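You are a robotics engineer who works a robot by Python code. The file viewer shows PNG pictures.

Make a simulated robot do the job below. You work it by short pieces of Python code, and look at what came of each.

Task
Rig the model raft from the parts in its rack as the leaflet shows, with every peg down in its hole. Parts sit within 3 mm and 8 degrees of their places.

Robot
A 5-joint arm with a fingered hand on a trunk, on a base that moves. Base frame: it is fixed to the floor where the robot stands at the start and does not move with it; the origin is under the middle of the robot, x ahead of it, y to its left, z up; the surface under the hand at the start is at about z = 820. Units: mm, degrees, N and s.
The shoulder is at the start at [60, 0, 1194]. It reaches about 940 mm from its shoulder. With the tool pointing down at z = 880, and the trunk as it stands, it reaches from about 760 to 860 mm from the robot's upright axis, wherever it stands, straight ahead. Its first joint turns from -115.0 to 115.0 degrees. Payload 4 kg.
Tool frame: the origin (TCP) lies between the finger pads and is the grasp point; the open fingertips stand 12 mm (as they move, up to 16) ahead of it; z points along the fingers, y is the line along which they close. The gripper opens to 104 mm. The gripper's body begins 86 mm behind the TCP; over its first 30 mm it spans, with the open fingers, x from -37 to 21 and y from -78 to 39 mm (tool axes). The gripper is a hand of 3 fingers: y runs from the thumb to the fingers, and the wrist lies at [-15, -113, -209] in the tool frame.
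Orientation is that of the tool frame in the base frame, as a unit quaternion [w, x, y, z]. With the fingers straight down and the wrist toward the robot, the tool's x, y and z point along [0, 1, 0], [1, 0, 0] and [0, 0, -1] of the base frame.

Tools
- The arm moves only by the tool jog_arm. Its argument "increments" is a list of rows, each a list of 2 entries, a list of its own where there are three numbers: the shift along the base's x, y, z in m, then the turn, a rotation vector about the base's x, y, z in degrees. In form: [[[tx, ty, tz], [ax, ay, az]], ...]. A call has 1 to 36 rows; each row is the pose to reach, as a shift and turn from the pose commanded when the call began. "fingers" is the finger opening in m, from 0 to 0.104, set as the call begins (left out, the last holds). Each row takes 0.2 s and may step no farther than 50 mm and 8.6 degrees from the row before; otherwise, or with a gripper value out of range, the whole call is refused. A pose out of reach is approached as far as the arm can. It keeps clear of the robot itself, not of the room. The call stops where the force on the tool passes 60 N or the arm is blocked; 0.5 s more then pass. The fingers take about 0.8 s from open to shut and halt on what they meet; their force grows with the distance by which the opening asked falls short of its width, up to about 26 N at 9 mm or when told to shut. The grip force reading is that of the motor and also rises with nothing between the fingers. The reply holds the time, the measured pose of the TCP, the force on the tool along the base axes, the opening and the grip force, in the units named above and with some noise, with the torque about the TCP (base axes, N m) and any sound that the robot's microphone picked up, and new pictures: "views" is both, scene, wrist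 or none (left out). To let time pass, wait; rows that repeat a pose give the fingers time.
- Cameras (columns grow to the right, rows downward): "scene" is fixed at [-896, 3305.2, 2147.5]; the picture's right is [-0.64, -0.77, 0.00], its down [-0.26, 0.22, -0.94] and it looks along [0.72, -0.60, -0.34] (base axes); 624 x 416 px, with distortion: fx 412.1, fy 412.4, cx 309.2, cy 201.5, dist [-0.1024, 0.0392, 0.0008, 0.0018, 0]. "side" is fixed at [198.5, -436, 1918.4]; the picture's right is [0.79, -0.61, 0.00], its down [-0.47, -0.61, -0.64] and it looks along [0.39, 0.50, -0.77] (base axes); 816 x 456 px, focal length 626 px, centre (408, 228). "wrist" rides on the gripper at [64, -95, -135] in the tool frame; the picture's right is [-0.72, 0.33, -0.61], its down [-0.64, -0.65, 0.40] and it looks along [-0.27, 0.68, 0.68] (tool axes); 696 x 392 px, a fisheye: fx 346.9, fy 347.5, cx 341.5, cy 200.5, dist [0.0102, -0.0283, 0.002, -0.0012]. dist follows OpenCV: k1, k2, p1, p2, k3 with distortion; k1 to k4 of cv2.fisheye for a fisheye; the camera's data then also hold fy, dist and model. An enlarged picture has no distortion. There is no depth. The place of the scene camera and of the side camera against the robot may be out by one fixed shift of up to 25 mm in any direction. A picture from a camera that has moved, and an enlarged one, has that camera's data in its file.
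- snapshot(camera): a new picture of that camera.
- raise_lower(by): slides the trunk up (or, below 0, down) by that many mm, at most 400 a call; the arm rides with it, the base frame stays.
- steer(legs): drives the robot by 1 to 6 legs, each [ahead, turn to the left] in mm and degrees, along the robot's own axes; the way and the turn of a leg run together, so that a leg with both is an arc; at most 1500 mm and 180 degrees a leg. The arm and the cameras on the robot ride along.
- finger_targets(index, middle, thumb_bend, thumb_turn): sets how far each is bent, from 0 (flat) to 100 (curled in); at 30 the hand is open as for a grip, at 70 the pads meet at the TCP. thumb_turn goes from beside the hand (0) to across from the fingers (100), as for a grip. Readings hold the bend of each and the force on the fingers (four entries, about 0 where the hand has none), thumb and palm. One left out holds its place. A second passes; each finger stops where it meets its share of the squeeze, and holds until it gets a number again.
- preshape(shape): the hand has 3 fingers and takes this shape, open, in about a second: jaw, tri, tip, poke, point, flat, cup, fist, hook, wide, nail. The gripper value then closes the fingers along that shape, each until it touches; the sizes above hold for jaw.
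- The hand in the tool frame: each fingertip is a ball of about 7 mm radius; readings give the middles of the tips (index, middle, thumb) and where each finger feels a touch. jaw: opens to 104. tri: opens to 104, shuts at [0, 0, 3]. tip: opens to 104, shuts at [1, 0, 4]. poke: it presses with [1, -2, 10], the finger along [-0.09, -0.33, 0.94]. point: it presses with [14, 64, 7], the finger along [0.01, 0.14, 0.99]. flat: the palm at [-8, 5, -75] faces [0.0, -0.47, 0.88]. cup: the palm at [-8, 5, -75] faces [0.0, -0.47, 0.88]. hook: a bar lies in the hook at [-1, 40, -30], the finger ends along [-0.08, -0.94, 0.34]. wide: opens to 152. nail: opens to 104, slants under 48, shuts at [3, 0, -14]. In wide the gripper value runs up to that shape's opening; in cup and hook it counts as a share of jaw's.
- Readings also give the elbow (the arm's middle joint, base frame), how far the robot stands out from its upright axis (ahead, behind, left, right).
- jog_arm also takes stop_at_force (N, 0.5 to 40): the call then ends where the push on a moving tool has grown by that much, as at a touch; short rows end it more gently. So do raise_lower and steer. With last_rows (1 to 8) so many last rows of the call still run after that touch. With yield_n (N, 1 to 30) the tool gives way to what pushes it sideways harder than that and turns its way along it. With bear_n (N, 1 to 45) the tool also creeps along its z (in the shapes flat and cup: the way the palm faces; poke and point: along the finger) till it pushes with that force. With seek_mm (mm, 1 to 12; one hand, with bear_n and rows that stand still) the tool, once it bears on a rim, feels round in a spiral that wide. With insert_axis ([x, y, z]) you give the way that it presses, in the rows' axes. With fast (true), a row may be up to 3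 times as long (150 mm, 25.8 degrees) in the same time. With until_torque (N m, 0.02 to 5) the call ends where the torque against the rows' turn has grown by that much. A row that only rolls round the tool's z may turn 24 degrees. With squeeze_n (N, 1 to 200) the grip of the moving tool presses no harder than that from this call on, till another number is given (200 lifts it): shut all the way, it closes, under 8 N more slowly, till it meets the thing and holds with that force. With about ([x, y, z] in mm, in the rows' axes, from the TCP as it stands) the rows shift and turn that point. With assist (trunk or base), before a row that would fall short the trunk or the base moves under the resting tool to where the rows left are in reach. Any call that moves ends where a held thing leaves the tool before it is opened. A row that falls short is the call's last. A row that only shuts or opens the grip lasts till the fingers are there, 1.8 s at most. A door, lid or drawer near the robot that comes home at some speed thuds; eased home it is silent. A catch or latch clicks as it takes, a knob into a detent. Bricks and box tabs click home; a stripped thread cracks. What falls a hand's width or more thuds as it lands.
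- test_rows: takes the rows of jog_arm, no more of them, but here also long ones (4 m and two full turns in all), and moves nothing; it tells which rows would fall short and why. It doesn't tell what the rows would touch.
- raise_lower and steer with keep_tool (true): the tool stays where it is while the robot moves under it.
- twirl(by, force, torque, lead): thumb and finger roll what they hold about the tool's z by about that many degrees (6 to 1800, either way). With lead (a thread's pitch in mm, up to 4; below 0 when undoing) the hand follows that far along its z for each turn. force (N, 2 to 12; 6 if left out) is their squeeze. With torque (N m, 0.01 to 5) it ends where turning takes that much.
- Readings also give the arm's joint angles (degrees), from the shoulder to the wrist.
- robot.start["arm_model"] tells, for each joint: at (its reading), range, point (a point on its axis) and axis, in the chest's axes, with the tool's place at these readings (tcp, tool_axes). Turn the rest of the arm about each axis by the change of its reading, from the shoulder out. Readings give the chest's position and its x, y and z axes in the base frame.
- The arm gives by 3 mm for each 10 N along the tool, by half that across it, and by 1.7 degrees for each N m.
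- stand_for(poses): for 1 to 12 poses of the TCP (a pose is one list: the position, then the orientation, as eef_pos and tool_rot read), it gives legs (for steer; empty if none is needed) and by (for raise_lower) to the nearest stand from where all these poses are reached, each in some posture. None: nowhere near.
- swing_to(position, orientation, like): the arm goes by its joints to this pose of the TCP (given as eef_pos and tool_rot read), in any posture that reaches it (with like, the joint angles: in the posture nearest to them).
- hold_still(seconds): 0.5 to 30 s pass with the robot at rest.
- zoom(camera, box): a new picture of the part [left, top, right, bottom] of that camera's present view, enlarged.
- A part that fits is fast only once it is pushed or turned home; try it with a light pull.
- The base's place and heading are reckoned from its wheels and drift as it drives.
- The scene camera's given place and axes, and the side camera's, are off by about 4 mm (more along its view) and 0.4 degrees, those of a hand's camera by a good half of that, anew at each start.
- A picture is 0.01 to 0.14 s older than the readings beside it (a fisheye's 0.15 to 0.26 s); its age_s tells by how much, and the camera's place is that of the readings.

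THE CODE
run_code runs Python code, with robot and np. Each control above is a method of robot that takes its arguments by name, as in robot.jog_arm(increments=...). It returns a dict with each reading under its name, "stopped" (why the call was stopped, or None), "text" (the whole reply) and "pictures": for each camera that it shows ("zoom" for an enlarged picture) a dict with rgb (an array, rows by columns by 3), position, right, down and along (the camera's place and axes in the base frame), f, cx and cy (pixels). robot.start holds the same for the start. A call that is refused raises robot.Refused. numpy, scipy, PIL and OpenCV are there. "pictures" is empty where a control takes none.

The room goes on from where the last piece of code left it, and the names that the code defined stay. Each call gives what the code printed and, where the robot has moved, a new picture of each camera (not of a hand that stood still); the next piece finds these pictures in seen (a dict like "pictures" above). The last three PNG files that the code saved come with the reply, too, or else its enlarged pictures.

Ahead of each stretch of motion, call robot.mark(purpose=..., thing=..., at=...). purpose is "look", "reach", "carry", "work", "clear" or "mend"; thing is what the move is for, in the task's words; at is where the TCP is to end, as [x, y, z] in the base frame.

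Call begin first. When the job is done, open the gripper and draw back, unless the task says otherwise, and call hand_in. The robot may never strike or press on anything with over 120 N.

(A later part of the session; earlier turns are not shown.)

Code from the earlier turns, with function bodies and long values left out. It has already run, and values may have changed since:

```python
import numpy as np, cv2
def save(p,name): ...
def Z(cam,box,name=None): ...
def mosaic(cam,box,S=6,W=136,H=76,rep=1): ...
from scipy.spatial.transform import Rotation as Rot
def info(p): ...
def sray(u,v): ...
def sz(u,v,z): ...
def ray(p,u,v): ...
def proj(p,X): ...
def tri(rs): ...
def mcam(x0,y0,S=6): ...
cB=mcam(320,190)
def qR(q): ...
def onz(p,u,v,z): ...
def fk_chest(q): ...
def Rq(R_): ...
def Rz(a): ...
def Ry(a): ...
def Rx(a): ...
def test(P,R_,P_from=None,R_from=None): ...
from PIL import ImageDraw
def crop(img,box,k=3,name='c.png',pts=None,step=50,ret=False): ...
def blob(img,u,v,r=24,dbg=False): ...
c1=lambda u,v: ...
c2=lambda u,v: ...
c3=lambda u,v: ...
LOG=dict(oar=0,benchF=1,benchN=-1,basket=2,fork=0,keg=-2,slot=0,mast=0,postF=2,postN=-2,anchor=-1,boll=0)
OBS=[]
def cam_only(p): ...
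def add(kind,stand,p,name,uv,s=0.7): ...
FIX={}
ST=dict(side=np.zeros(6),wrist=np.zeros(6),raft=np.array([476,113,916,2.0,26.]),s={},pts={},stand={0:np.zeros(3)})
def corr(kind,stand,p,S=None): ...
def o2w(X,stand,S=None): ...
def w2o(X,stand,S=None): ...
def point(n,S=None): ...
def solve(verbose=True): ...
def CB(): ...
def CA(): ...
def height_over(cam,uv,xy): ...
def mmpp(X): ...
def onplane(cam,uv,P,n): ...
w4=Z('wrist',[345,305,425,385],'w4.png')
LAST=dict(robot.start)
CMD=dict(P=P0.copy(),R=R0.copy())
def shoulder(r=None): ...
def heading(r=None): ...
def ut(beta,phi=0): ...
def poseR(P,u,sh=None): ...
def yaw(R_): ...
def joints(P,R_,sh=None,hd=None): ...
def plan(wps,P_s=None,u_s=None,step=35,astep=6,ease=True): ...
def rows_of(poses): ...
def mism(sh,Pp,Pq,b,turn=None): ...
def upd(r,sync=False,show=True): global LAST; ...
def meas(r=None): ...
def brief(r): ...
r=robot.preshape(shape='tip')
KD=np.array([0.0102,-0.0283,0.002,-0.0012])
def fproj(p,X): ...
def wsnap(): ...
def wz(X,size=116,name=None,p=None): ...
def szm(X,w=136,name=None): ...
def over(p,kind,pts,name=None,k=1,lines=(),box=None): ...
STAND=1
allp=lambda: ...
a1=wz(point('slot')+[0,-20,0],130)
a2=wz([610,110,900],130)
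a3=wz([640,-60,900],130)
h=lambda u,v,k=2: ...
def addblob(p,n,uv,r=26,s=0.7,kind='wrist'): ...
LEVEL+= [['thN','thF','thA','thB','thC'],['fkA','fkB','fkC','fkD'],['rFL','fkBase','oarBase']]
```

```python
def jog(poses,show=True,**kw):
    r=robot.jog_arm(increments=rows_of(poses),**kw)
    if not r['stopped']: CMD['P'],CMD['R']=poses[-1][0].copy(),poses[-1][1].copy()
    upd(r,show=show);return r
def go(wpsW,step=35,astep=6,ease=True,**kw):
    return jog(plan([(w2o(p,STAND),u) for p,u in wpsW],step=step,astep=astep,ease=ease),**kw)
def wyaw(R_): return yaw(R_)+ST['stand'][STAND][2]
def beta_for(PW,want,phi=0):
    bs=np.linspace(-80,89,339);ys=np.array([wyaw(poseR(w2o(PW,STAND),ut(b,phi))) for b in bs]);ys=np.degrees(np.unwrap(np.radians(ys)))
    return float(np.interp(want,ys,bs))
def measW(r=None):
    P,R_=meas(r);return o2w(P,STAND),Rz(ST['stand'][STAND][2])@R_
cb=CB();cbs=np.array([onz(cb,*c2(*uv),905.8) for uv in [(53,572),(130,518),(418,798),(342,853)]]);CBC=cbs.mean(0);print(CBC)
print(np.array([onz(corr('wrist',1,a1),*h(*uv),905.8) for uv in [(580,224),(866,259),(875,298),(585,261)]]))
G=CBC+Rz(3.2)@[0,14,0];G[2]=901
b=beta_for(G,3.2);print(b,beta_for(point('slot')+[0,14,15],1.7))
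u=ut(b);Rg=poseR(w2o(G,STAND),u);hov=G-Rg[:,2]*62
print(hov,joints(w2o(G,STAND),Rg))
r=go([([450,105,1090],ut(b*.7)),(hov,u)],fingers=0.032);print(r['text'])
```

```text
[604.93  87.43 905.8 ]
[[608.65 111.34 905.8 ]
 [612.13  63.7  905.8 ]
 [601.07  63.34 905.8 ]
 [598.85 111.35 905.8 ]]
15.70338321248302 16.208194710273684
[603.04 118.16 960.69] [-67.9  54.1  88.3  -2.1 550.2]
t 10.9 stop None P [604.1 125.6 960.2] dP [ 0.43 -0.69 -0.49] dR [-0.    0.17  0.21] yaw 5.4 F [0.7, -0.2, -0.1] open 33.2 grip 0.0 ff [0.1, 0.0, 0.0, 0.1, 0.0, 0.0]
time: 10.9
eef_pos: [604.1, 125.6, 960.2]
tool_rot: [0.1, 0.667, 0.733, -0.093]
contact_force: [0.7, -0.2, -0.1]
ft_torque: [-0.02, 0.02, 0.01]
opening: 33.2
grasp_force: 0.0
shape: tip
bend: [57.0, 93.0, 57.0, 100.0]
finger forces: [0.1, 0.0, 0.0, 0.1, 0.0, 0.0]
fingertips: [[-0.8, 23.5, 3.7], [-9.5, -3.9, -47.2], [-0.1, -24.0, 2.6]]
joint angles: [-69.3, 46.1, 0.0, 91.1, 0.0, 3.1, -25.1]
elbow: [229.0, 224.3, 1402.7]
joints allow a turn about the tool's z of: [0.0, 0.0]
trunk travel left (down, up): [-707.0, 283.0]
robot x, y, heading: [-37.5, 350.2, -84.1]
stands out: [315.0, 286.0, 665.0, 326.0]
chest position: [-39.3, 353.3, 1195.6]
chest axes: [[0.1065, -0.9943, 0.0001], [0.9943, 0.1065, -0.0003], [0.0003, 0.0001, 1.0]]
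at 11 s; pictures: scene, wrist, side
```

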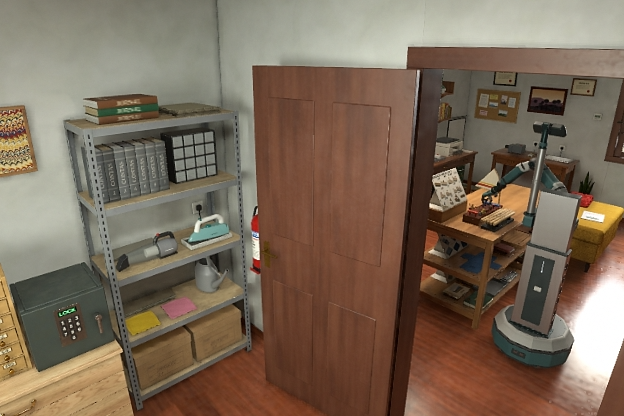

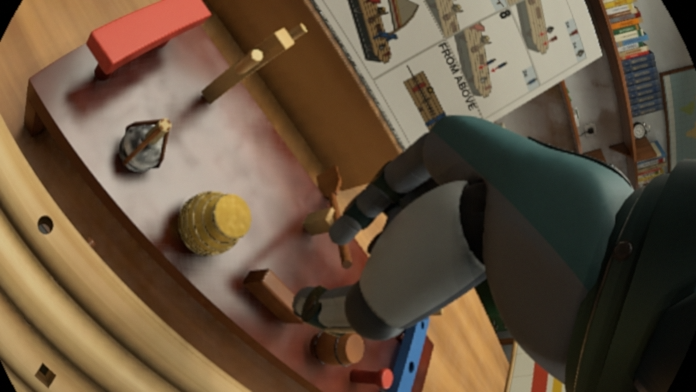

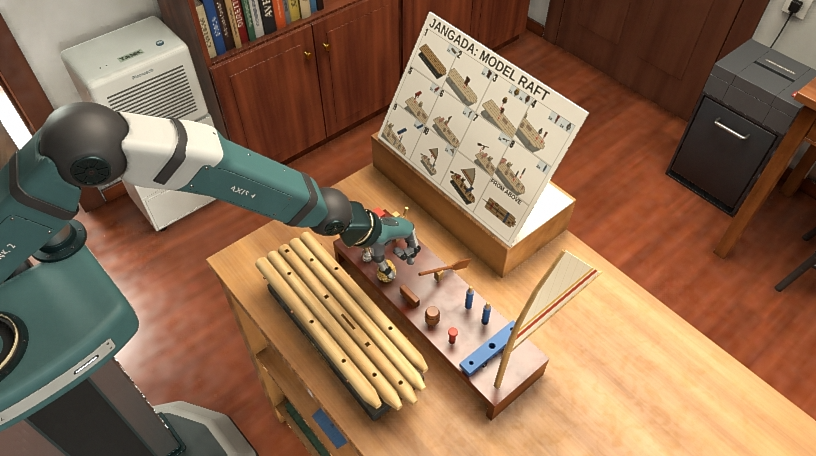

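```python
def tipsW(r=None):
    r=r or LAST;P,R_=measW(r);return P+np.array(r['fingertips'])@R_.T
a1=Z('wrist',[10,190,210,390]);a2=Z('wrist',[70,0,330,260]);a3=Z('wrist',[200,170,410,380])
print(info(a1))
pp=allp()+list(cbs)+list(tipsW())
over(a1,'wrist',pp,'c1.png',k=1);over(a2,'wrist',pp,'c2.png',k=2);over(a3,'wrist',pp,'c3.png',k=2)
```

```text
{'position': array([ 499.8,  214. , 1074.7]), 'right': array([ 0.38, -0.49,  0.78]), 'down': array([-0.58, -0.78, -0.21]), 'along': array([ 0.72, -0.38, -0.58]), 'f': 317.8, 'cx': 681.2, 'cy': 14.5, 'age_s': 0.26, 'rgb': (696, 696, 3)}
at 11 s; pictures: c1.png, c2.png, c3.png
```

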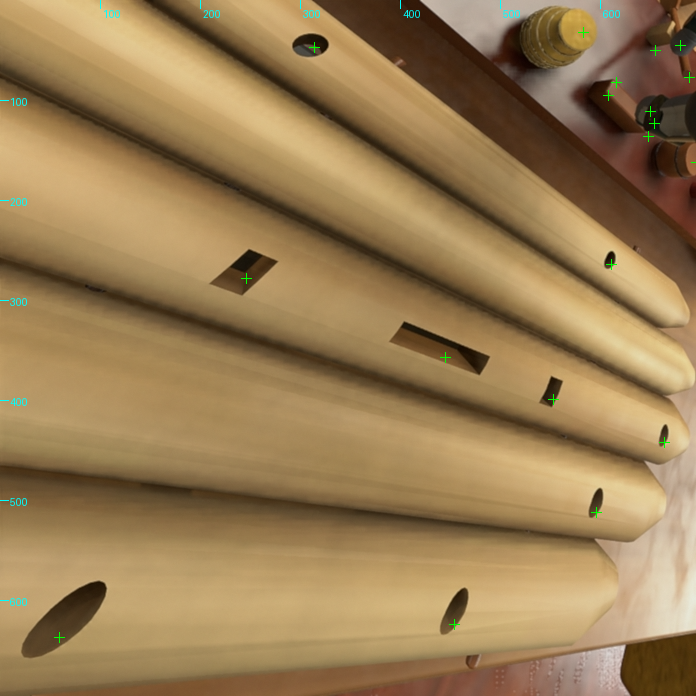

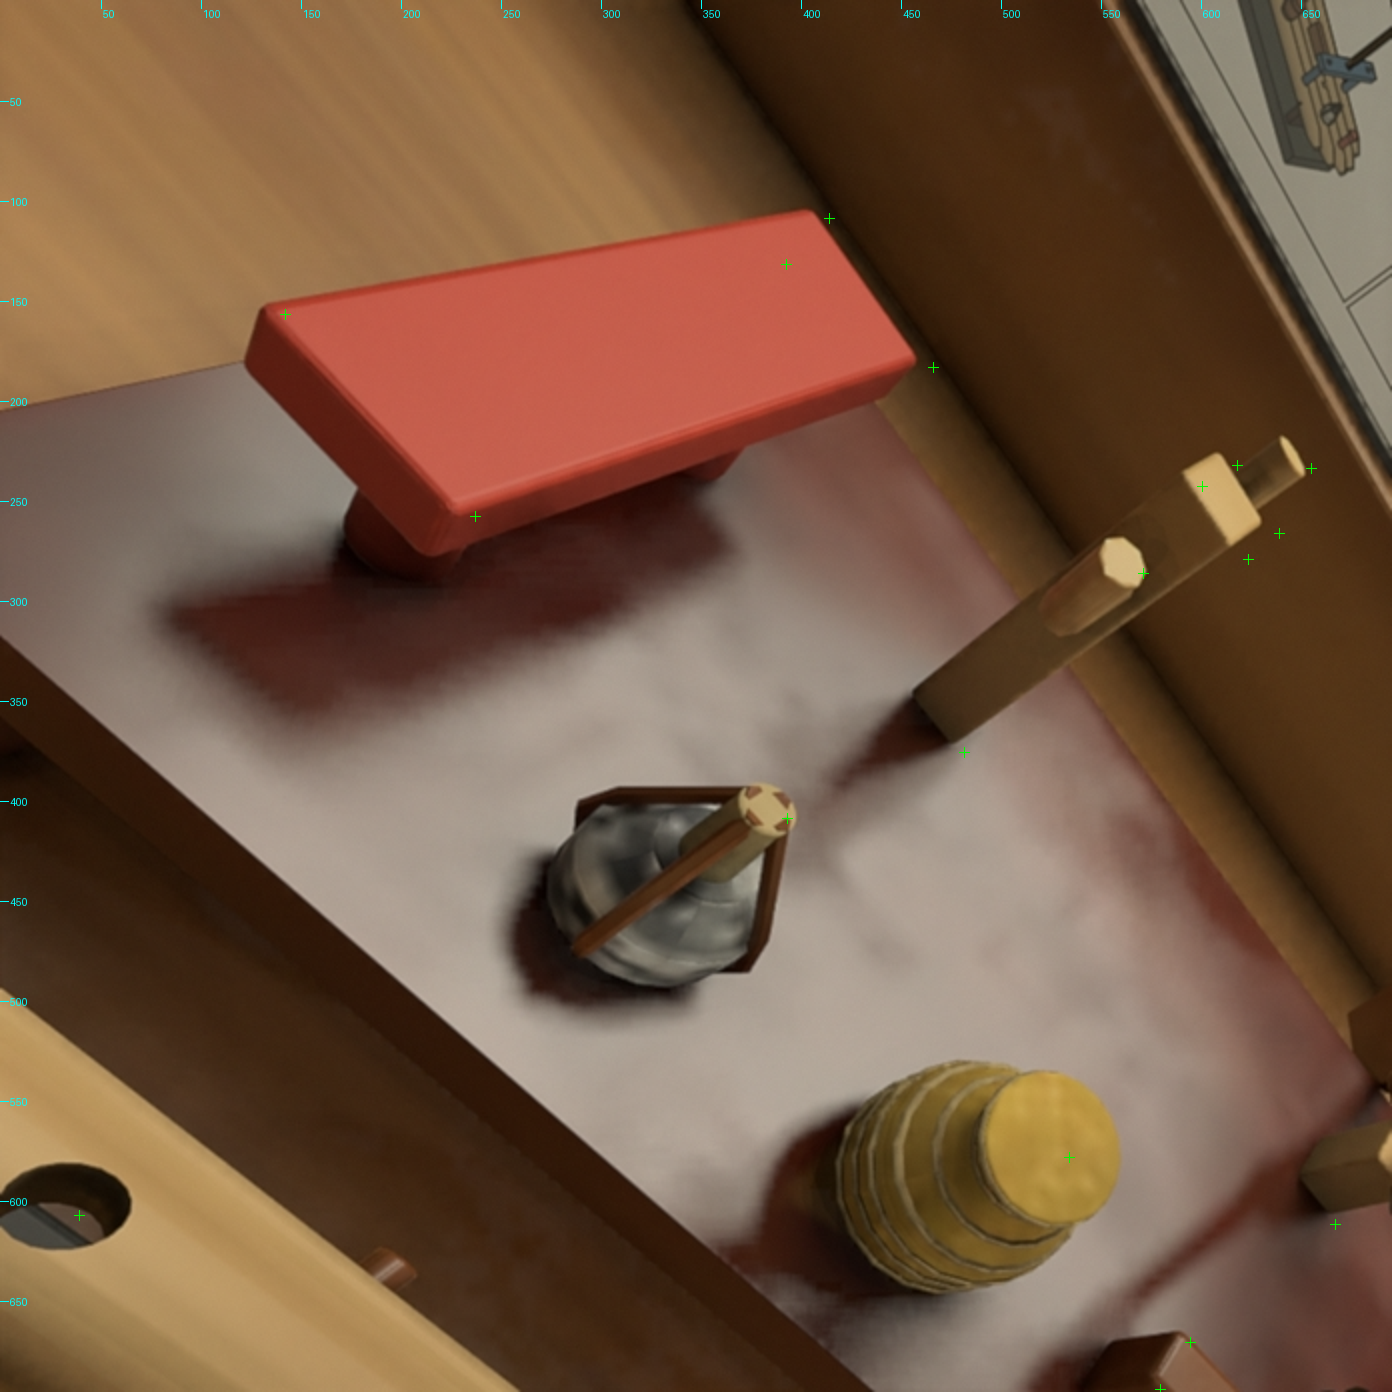

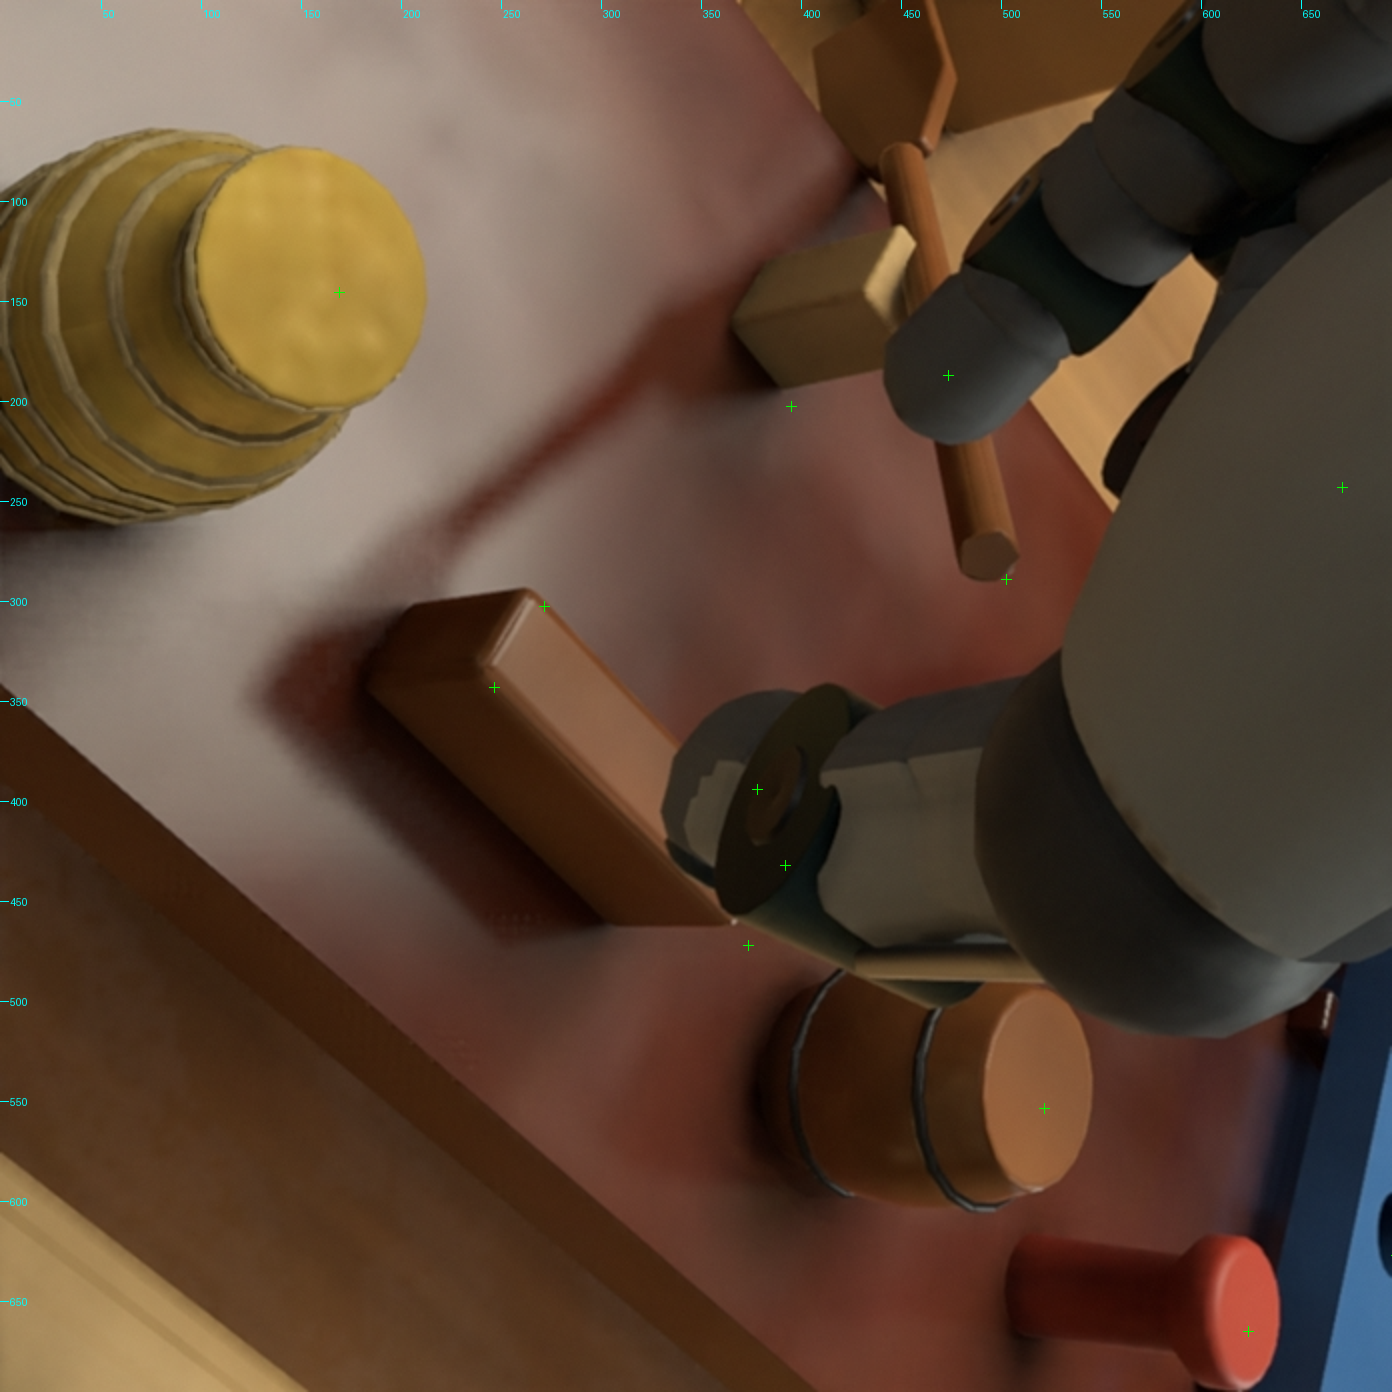

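```python
b1=szm(measW()[0]+[0,0,0],136);over(b1,'side',pp,'c1.png',k=2);print(tipsW())
```

```text
[[ 627.02  117.65  956.79]
 [ 599.42  120.75 1008.22]
 [ 579.61  114.66  957.79]]
at 11 s; pictures: c1.png
```

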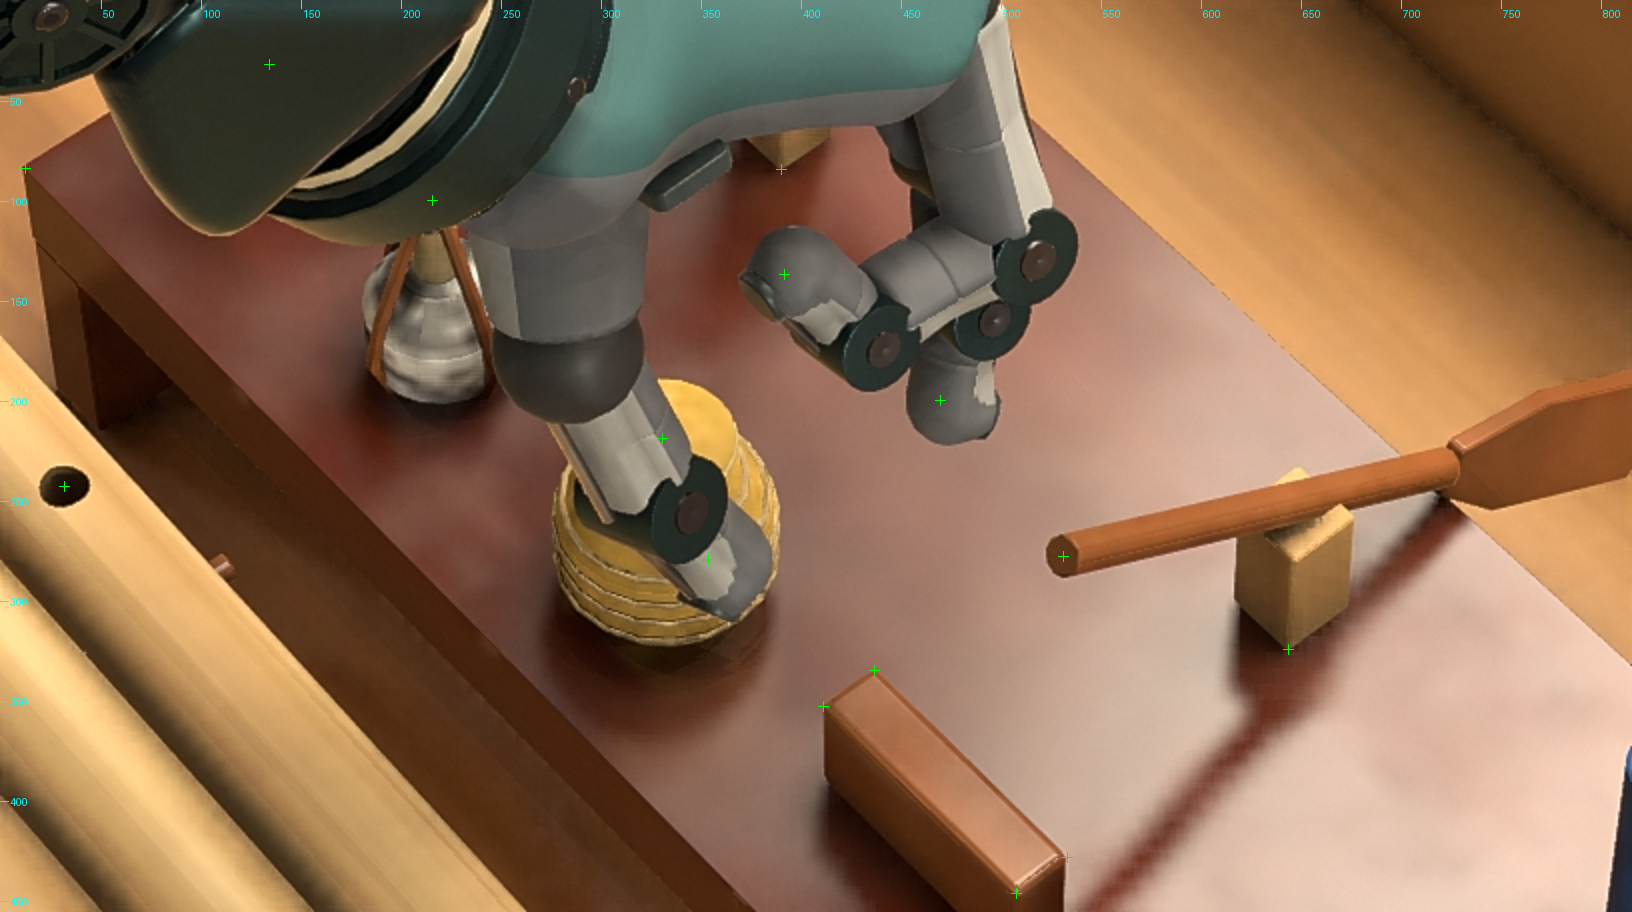

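```python
for n,uv in dict(basket=(310,45),fork=(244,272),slot=(441,349),mast=(551,391),postF=(610,260),boll=(664,436),anchor=(596,503),postN=(454,611),keg=(66,618)).items(): add('wrist',1,a1,n,uv,1.0 if n not in('keg',) else 2)
for n,uv in dict(bNL=(264,304),bFL=(811,207),bFR=(918,358),bNR=(455,508),anchT=(767,809),baskT=(1051,1145),fkN=(1122,562),fkF=(1292,456),fkD=(1183,472),fkA=(1218,452),fkB=(1261,521),fkC=(1229,545),fkBase=(955,744)).items(): add('wrist',1,a2,n,h(*uv),1.2)
for n,uv in dict(baskT=(311,275),oarH=(989,556),kegT=(1037,1088),oarBase=(780,390),cb1=(533,585),cb0=(480,664),cb3=(735,925)).items(): add('wrist',1,a3,n,h(*uv),1.5)
for n,uv in zip(['cb0','cb1','cb2','cb3'],[(53,572),(130,518),(418,798),(342,853)]): add('side',0,cB,n,c2(*uv),1.0)
LEVEL.append(['cb0','cb1','cb2','cb3'])
Pm,Rm=meas();tp=Pm+np.array(LAST['fingertips'])@Rm.T
FIX['tipI1']=(1,tp[0]);FIX['tipM1']=(1,tp[1])
add('side',0,b1,'tipI1',h(952,400),3);add('side',0,b1,'tipM1',h(795,272),3);add('wrist',1,a3,'tipI1',h(955,372),5)
solve()
for n in ['cb0','cb1','cb2','cb3','oarH','baskT','kegT','anchT','bollT','rFL']: print(n,point(n))
PW,RW=measW();cs=corr('side',0,b1)
for nm,uv,x in [('PIP',(1038,260),-22),('DIP',(883,350),-19),('idxDIP',(995,320),-8),('MCP',(985,20),-26)]:
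    X=onplane(cs,h(*uv),PW+RW[:,0]*x,RW[:,0]);print(nm,RW.T@(X-PW))
```

```text
rms 0.7186639822191003
side [ 2.88 -4.51 -7.25 -0.25 -0.2  -0.24] [1.9  1.5  1.8  0.09 0.1  0.09]
wrist [ 0.19  0.86 -1.21 -0.2  -0.1  -0.07] [0.58 0.49 0.84 0.08 0.05 0.06]
raft [475.74 103.33 906.55   1.78  26.08] [0.83 0.8  0.89 0.09 0.04]
{'oar': 211.3, 'benchF': 161.0, 'basket': 112.7, 'fork': 70.6, 'keg': 42.4, 'mast': -60.2, 'anchor': -115.5, 'boll': -155.8}
{0: array([0., 0., 0.]), 1: array([ -0.66, -10.41,  -0.7 ])}
  big 114 wrist 1 boll [-3.03 -0.06]
cb0 [598.82 108.9  904.42]
cb1 [609.61 109.34 904.45]
cb2 [612.13  62.46 904.42]
cb3 [601.67  61.94 904.42]
oarH [629.96  87.08 943.75]
baskT [601.66 156.53 922.26]
kegT [609.05  20.6  918.88]
anchT [598.23 216.51 926.38]
bollT [612.55 -34.08 917.82]
rFL [703.68 301.87 883.02]
PIP [-22.    32.83 -31.  ]
DIP [-19.     3.8  -31.71]
idxDIP [ -8.    31.72 -11.65]
MCP [-26.    30.47 -82.59]
at 11 s; pictures: none, as the robot has not moved
```

```python
CBC=np.mean([point(f'cb{i}') for i in range(4)],0);print(CBC)
G=CBC+Rz(3.3)@[0,15,0];G[2]=898.3
robot.mark(purpose='reach',thing='centreboard',at=[float(x) for x in w2o(G,STAND)])
r=robot.finger_targets(middle=0);upd(r);print(r['fingertips'],r['bend'],r['shape'])
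b=beta_for(G,3.3);u=ut(b);Rg=poseR(w2o(G,STAND),u);print(b)
Pt=w2o(G,STAND)+np.array(r['fingertips'])@Rg.T;print([o2w(x,1) for x in Pt])
```

```text
[605.56  85.66 904.43]
t 12.1 stop None P [603.9 125.6 960.3] dP [ 0.23 -0.69 -0.39] dR [-0.08  0.06  0.06] yaw 5.2 F [-0.1, -0.3, -0.4] open 32.8 grip 0.0 ff [0.0, 0.0, 0.0, 0.0, 0.0, 0.0]
[[-0.8, 23.5, 3.7], [-10.4, 11.1, -18.8], [-0.1, -24.0, 2.6]] [57.0, 76.0, 56.0, 100.0] fingers
15.727096855419969
[array([628.26, 100.22, 894.96]), array([616.06,  96.37, 919.22]), array([580.78,  98.45, 895.82])]
at 12 s; pictures: scene, wrist, side
```

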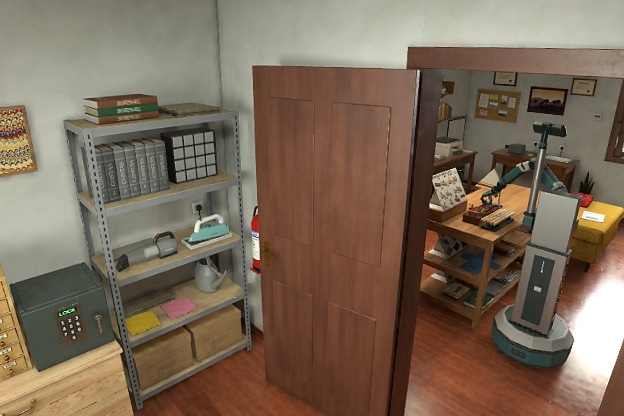

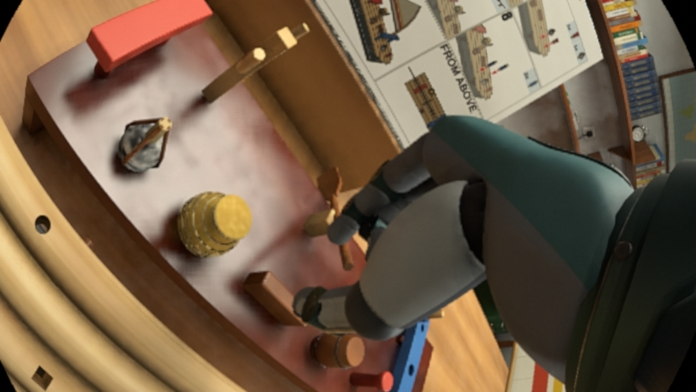

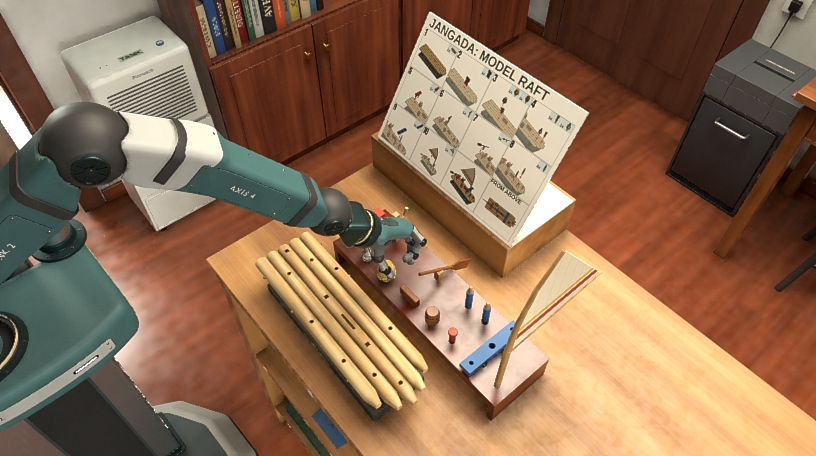

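```python
print(r['text'])
b1=szm(measW()[0]+[10,0,20],100,'c1.png')
a3=Z('wrist',[290,140,430,280],'c2.png');print(info(a3))
r=robot.hold_still(seconds=0.5);upd(r);print(r['fingertips'],r['bend'])
```

```text
time: 12.1
eef_pos: [603.9, 125.6, 960.3]
tool_rot: [0.101, 0.668, 0.732, -0.093]
contact_force: [-0.1, -0.3, -0.4]
mean force: [0.03, -0.2, -0.19]
ft_torque: [-0.01, 0.0, -0.01]
opening: 32.8
grasp_force: 0.0
shape: fingers
bend: [57.0, 76.0, 56.0, 100.0]
finger forces: [0.0, 0.0, 0.0, 0.0, 0.0, 0.0]
fingertips: [[-0.8, 23.5, 3.7], [-10.4, 11.1, -18.8], [-0.1, -24.0, 2.6]]
joint angles: [-69.3, 46.1, 0.0, 91.2, 0.0, 3.0, -25.1]
elbow: [229.0, 224.3, 1402.7]
trunk travel left (down, up): [-707.0, 283.0]
robot x, y, heading: [-37.5, 350.2, -84.1]
stands out: [315.0, 286.0, 679.0, 326.0]
chest position: [-39.3, 353.2, 1195.6]
chest axes: [[0.1065, -0.9943, 0.0], [0.9943, 0.1065, -0.0003], [0.0003, 0.0, 1.0]]
{'position': array([ 499.6,  214. , 1074.7]), 'right': array([ 0.38, -0.49,  0.78]), 'down': array([-0.58, -0.78, -0.21]), 'along': array([ 0.72, -0.38, -0.58]), 'f': 1666.1, 'cx': 253.7, 'cy': 299.1, 'age_s': 0.259, 'rgb': (696, 696, 3)}
t 12.6 stop None P [603.9 125.6 960.3] dP [ 0.23 -0.69 -0.39] dR [-0.08  0.06  0.06] yaw 5.2 F [-0.9, 0.5, 0.4] open 32.6 grip 0.1 ff [0.1, 0.1, 0.0, 0.0, 0.0, 0.0]
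[[-0.8, 23.5, 3.7], [-10.3, 28.7, -9.1], [-0.1, -24.0, 2.6]] [57.0, 60.0, 57.0, 100.0]
at 13 s; pictures: scene, wrist, side, c1.png, c2.png
```

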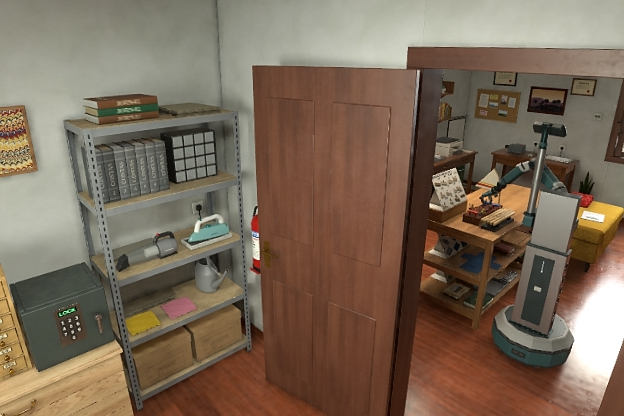

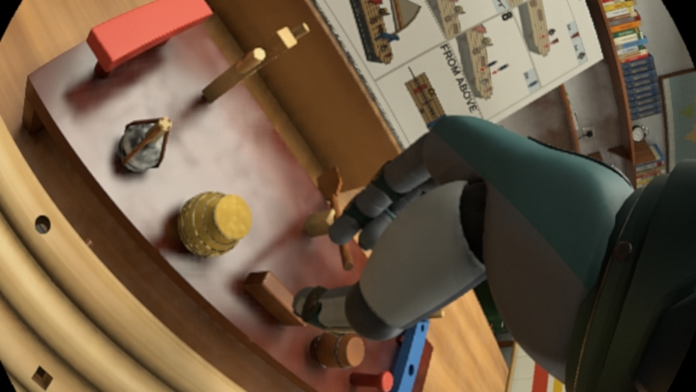

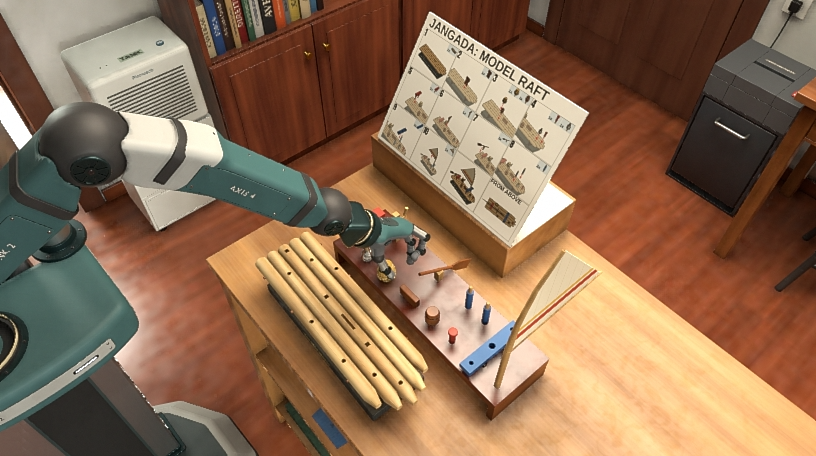

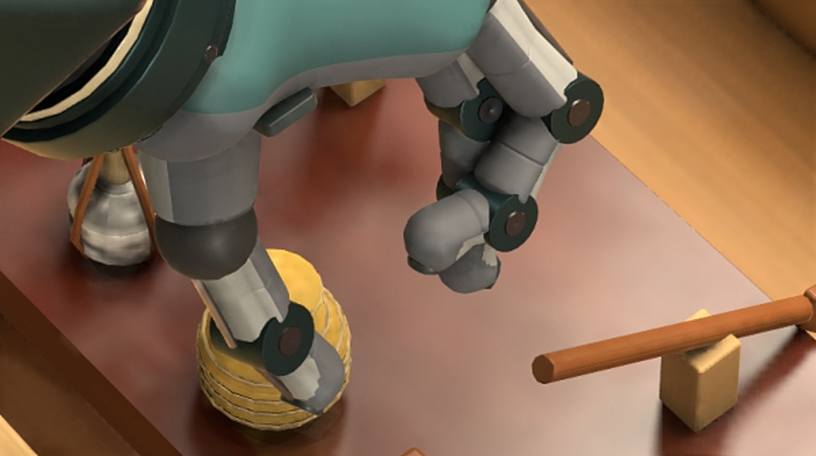

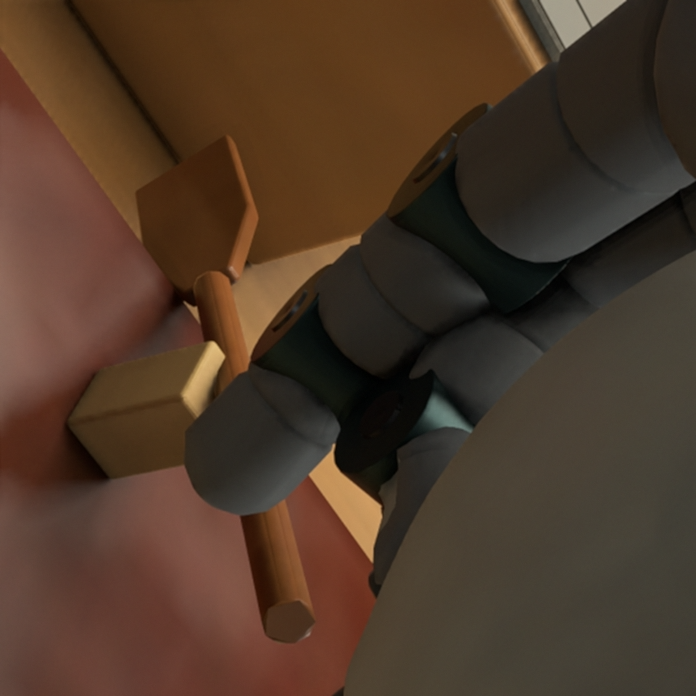

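```python
r=robot.hold_still(seconds=2);upd(r);print(r['fingertips'],r['bend'])
def track(pa,pb,uv,win=31):
    ga=cv2.cvtColor(pa['rgb'],cv2.COLOR_RGB2GRAY);gb=cv2.cvtColor(pb['rgb'],cv2.COLOR_RGB2GRAY)
    q,st,e=cv2.calcOpticalFlowPyrLK(ga,gb,np.float32(uv).reshape(-1,1,2),None,winSize=(win,win),maxLevel=2)
    return q.reshape(-1,2)
n1=Z('wrist',[10,190,210,390]);n2=Z('wrist',[70,0,330,260]);n3=Z('wrist',[200,170,410,380])
new=[];drop=[]
for o in OBS:
    if o[0]=='wrist' and abs(o[2]['position'][2]-1074.7)<.2:
        drop.append(o)
        for pa,pb in((a1,n1),(a2,n2)):
            if o[2]['f']==pa['f']:
                q=track(pa,pb,[o[4],o[5]])[0];new.append(('wrist',1,cam_only(pb),o[3],q[0],q[1],o[6]));print(o[3],q-[o[4],o[5]],end='; ')
OBS[:]=[o for o in OBS if not any(o is d for d in drop)]+new
solve()
over(n3,'wrist',allp()+list(tipsW()),'c1.png',k=2)
```

```text
t 14.6 stop None P [603.9 125.6 960.3] dP [ 0.23 -0.69 -0.39] dR [-0.08  0.06  0.06] yaw 5.2 F [-0.4, -0.4, -0.3] open 32.6 grip 0.0 ff [0.0, 0.1, 0.0, 0.0, 0.0, 0.0]
[[-0.8, 23.5, 3.7], [-10.6, 87.7, -9.1], [-0.2, -24.9, 2.4]] [57.0, 13.0, 52.0, 100.0]
basket [-5.92 -0.35]; fork [-11.73   7.65]; slot [-0.32 11.2 ]; mast [-2.15  9.78]; postF [-0.52  5.42]; boll [-0.66  9.87]; anchor [-1.93 13.36]; postN [-6.56 20.97]; keg [-25.9   27.86]; bNL [-2.78 -8.99]; bFL [ 2.27 -5.24]; bFR [ 3.31 -2.72]; bNR [-1.3  -5.49]; anchT [ 0.36 -2.05]; baskT [20.5  32.36]; fkN [ 4.35 -2.14]; fkF [ 4.47 -0.93]; fkD [ 4.14 -1.96]; fkA [ 4.47 -2.12]; fkB [ 4.84 -1.12]; fkC [ 4.56 -0.91]; fkBase [ 0.42 -0.98]; rms 1.2120262039570309
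side [  3.67   1.51 -14.31  -0.15  -0.23  -0.46] [2.03 1.57 1.97 0.1  0.11 0.09]
wrist [-1.23  1.23  0.69  0.   -0.14 -0.18] [0.69 0.57 0.92 0.08 0.06 0.07]
raft [475.12 106.03 907.94   1.96  25.91] [0.8  0.95 0.97 0.1  0.04]
{'oar': 209.8, 'benchF': 160.0, 'basket': 112.1, 'fork': 70.2, 'keg': 42.2, 'mast': -59.5, 'anchor': -114.5, 'boll': -154.3}
{0: array([0., 0., 0.]), 1: array([-0.43, -7.89, -0.6 ])}
  big 70 wrist 1 baskT [ 9.75 -2.88]
  big 73 wrist 1 baskT [ 7.3 -2. ]
  big 129 wrist 1 baskT [ -4.57 -19.69]
at 15 s; pictures: scene, wrist, side, c1.png
```

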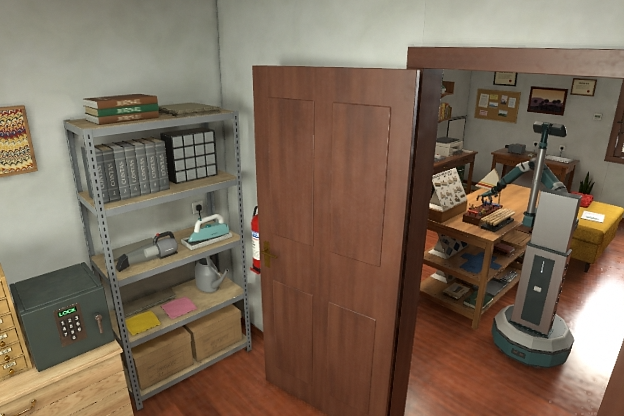

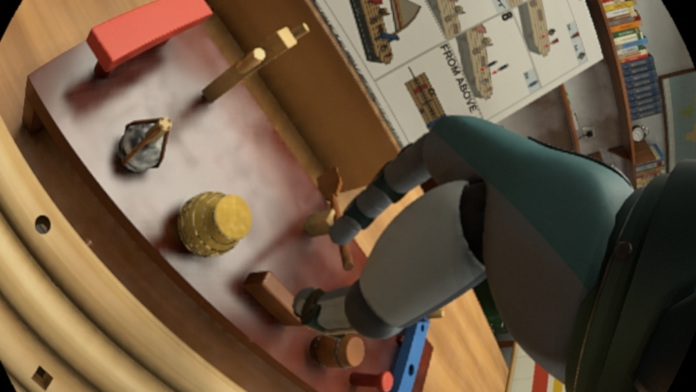

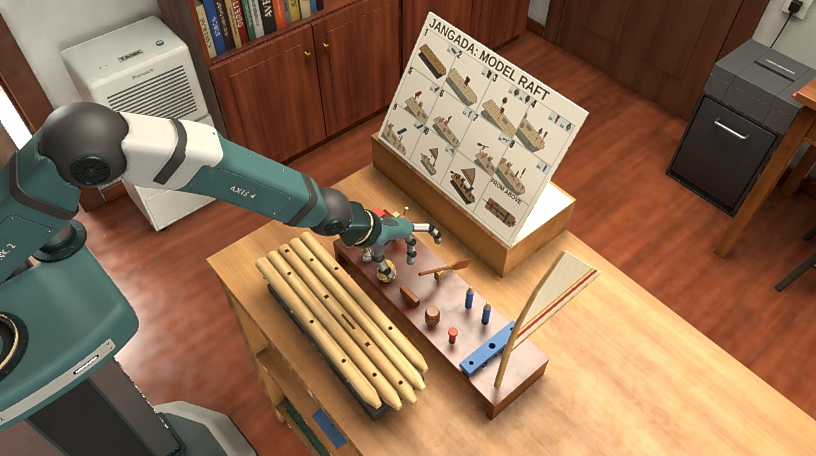

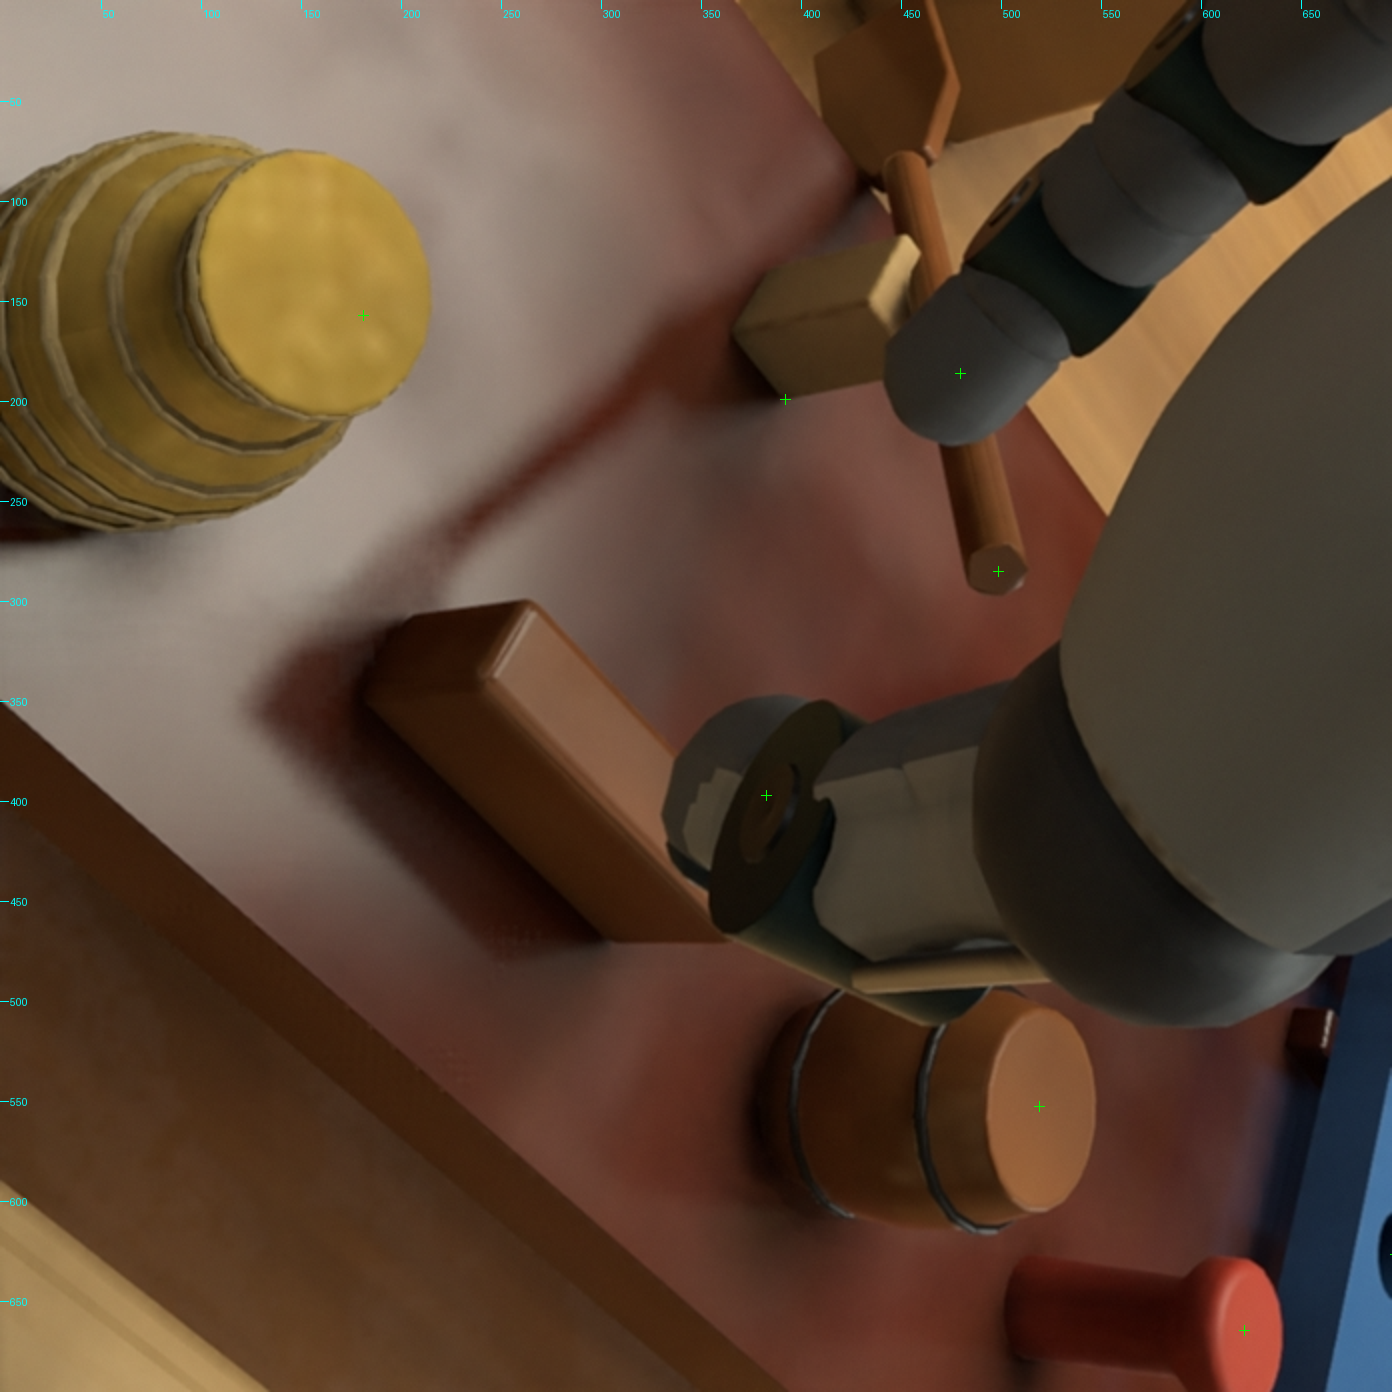

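```python
OBS[:]=[o for o in OBS if not(o[3]=='baskT' and o[2]['f']==n2['f'])]
for n,uv in dict(baskT=(315,281),oarH=(996,570),kegT=(1041,1107),oarBase=(781,401),cb1=(535,597),cb0=(482,678)).items(): add('wrist',1,n3,n,h(*uv),1.5)
add('wrist',1,n3,'tipI1',h(955,372),5)
solve()
CBC=np.mean([point(f'cb{i}') for i in range(4)],0);print(CBC,[point(f'cb{i}') for i in range(4)],point('oarH'),point('rFL'))
```

```text
rms 0.461381604786086
side [  3.41   1.39 -13.34  -0.17  -0.21  -0.46] [1.82 1.45 1.76 0.09 0.09 0.08]
wrist [-1.    1.44  0.5   0.01 -0.13 -0.18] [0.55 0.47 0.75 0.07 0.05 0.06]
raft [475.28 105.71 908.05   1.96  25.92] [0.75 0.75 0.8  0.09 0.04]
{'oar': 209.9, 'benchF': 160.1, 'basket': 112.2, 'fork': 70.3, 'keg': 42.2, 'mast': -59.5, 'anchor': -114.5, 'boll': -154.4}
{0: array([0., 0., 0.]), 1: array([-0.14, -8.03, -0.6 ])}
[604.35  88.99 905.89] [array([597.54, 112.  , 905.88]), array([608.28, 112.54, 905.9 ]), array([611.05,  66.01, 905.88]), array([600.54,  65.41, 905.88])] [628.41  90.44 945.  ] [701.34 304.12 884.69]
at 15 s; pictures: none, as the robot has not moved
```

```python
G=CBC+Rz(3.3)@[0,15,0];G[2]=899.5
b=beta_for(G,3.3);u=ut(b);print(b,G)
off=meas()[0]-CMD['P']
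r=go([(G+[0,7,22]-off,u),(G-off,u)],step=14,stop_at_force=4,squeeze_n=16)
print(r['fingertips'],r['bend'],r['shape'],measW()[0]-G)
b1=szm(G+[20,0,20],100);over(b1,'side',list(tipsW()),'c1.png',k=1)
```

```text
15.625482956587621 [603.49 103.96 899.5 ]
t 17.6 stop None P [602.9 113.7 900.6] dP [-0.36  0.45  0.71] dR [-0.08  0.17  0.27] yaw 4.2 F [0.5, -0.2, -0.6] open 32.4 grip 0.1 ff [0.0, 0.0, 0.1, 0.1, 0.0, 0.0]
[[-0.8, 23.5, 3.7], [-10.6, 106.0, -19.6], [-0.3, -23.7, 2.8]] [57.0, 0.0, 56.0, 100.0] fingers [-0.59  1.15  1.1 ]
at 18 s; pictures: scene, wrist, side, c1.png
```

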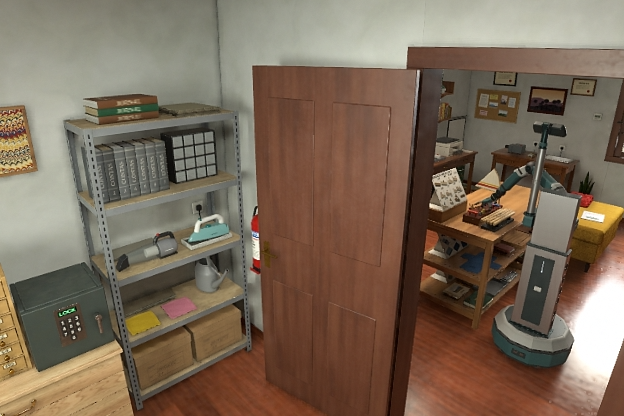

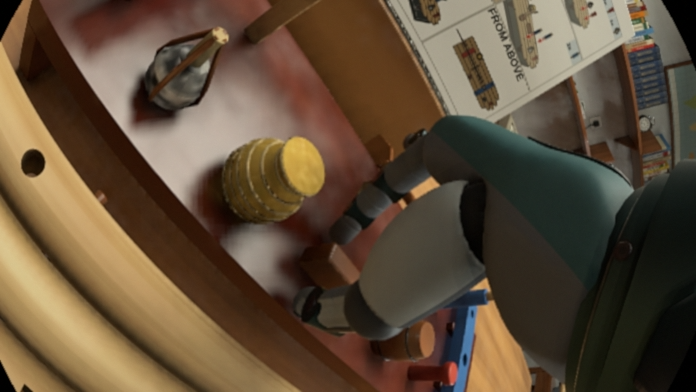

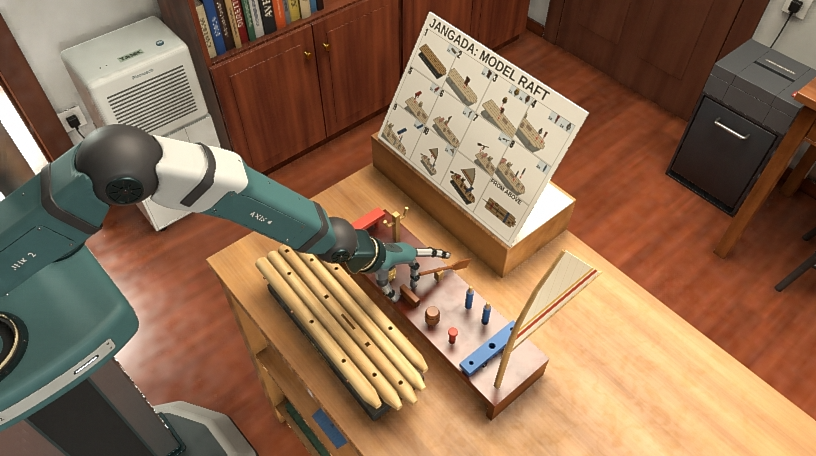

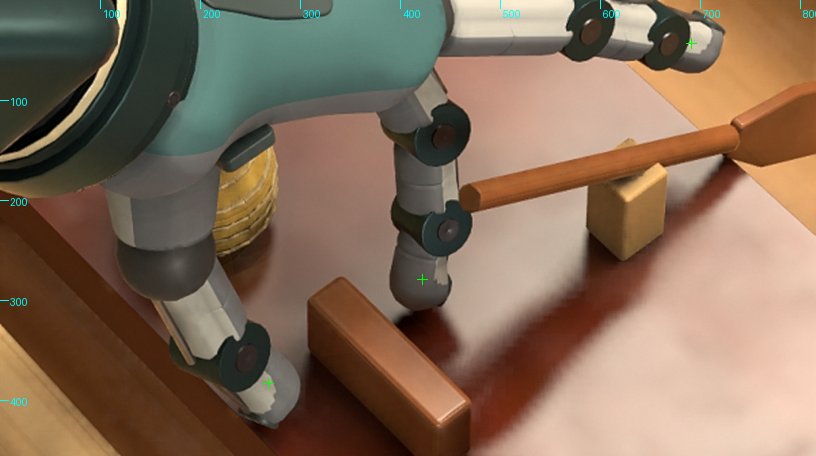

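```python
r=robot.finger_targets(index=72,thumb_bend=72);upd(r);print(r['text'])
def gz(name=None,box=(270,180,410,320)): return Z('wrist',list(box),name)
g0=gz('c1.png');b1=szm(G+[10,-5,10],80,'c2.png')
```

```text
t 18.9 stop None P [601.4 112.1 899.4] dP [-1.86 -1.15 -0.49] dR [-0.08  0.17  0.27] yaw 4.2 F [-0.4, -2.8, 1.3] open 7.9 grip 7.6 ff [7.4, 0.0, 0.0, 0.0, 8.1, 0.0]
time: 18.9
eef_pos: [601.4, 112.1, 899.4]
tool_rot: [0.099, 0.674, 0.726, -0.094]
contact_force: [-0.4, -2.8, 1.3]
mean force: [-0.25, -0.32, 0.27]
ft_torque: [0.02, 0.01, -0.07]
opening: 7.9
grasp_force: 7.6
shape: fingers
bend: [65.0, 0.0, 72.0, 100.0]
finger forces: [7.4, 0.0, 0.0, 0.0, 8.1, 0.0]
fingertips: [[8.4, 12.8, 4.4], [-10.6, 106.0, -19.6], [2.3, -8.9, 2.5]]
touch: [[8.3, 8.7, 5.0], -, [2.0, -2.8, 4.4]]
joint angles: [-68.2, 53.5, 0.0, 89.0, 0.0, -2.1, -25.1]
elbow: [250.3, 211.5, 1362.3]
trunk travel left (down, up): [-707.0, 283.0]
robot x, y, heading: [-37.5, 350.1, -84.1]
stands out: [327.0, 286.0, 730.0, 326.0]
chest position: [-39.5, 353.0, 1195.7]
chest axes: [[0.1063, -0.9943, -0.0001], [0.9943, 0.1063, 0.0], [0.0001, -0.0001, 1.0]]
at 19 s; pictures: scene, wrist, side, c1.png, c2.png
```

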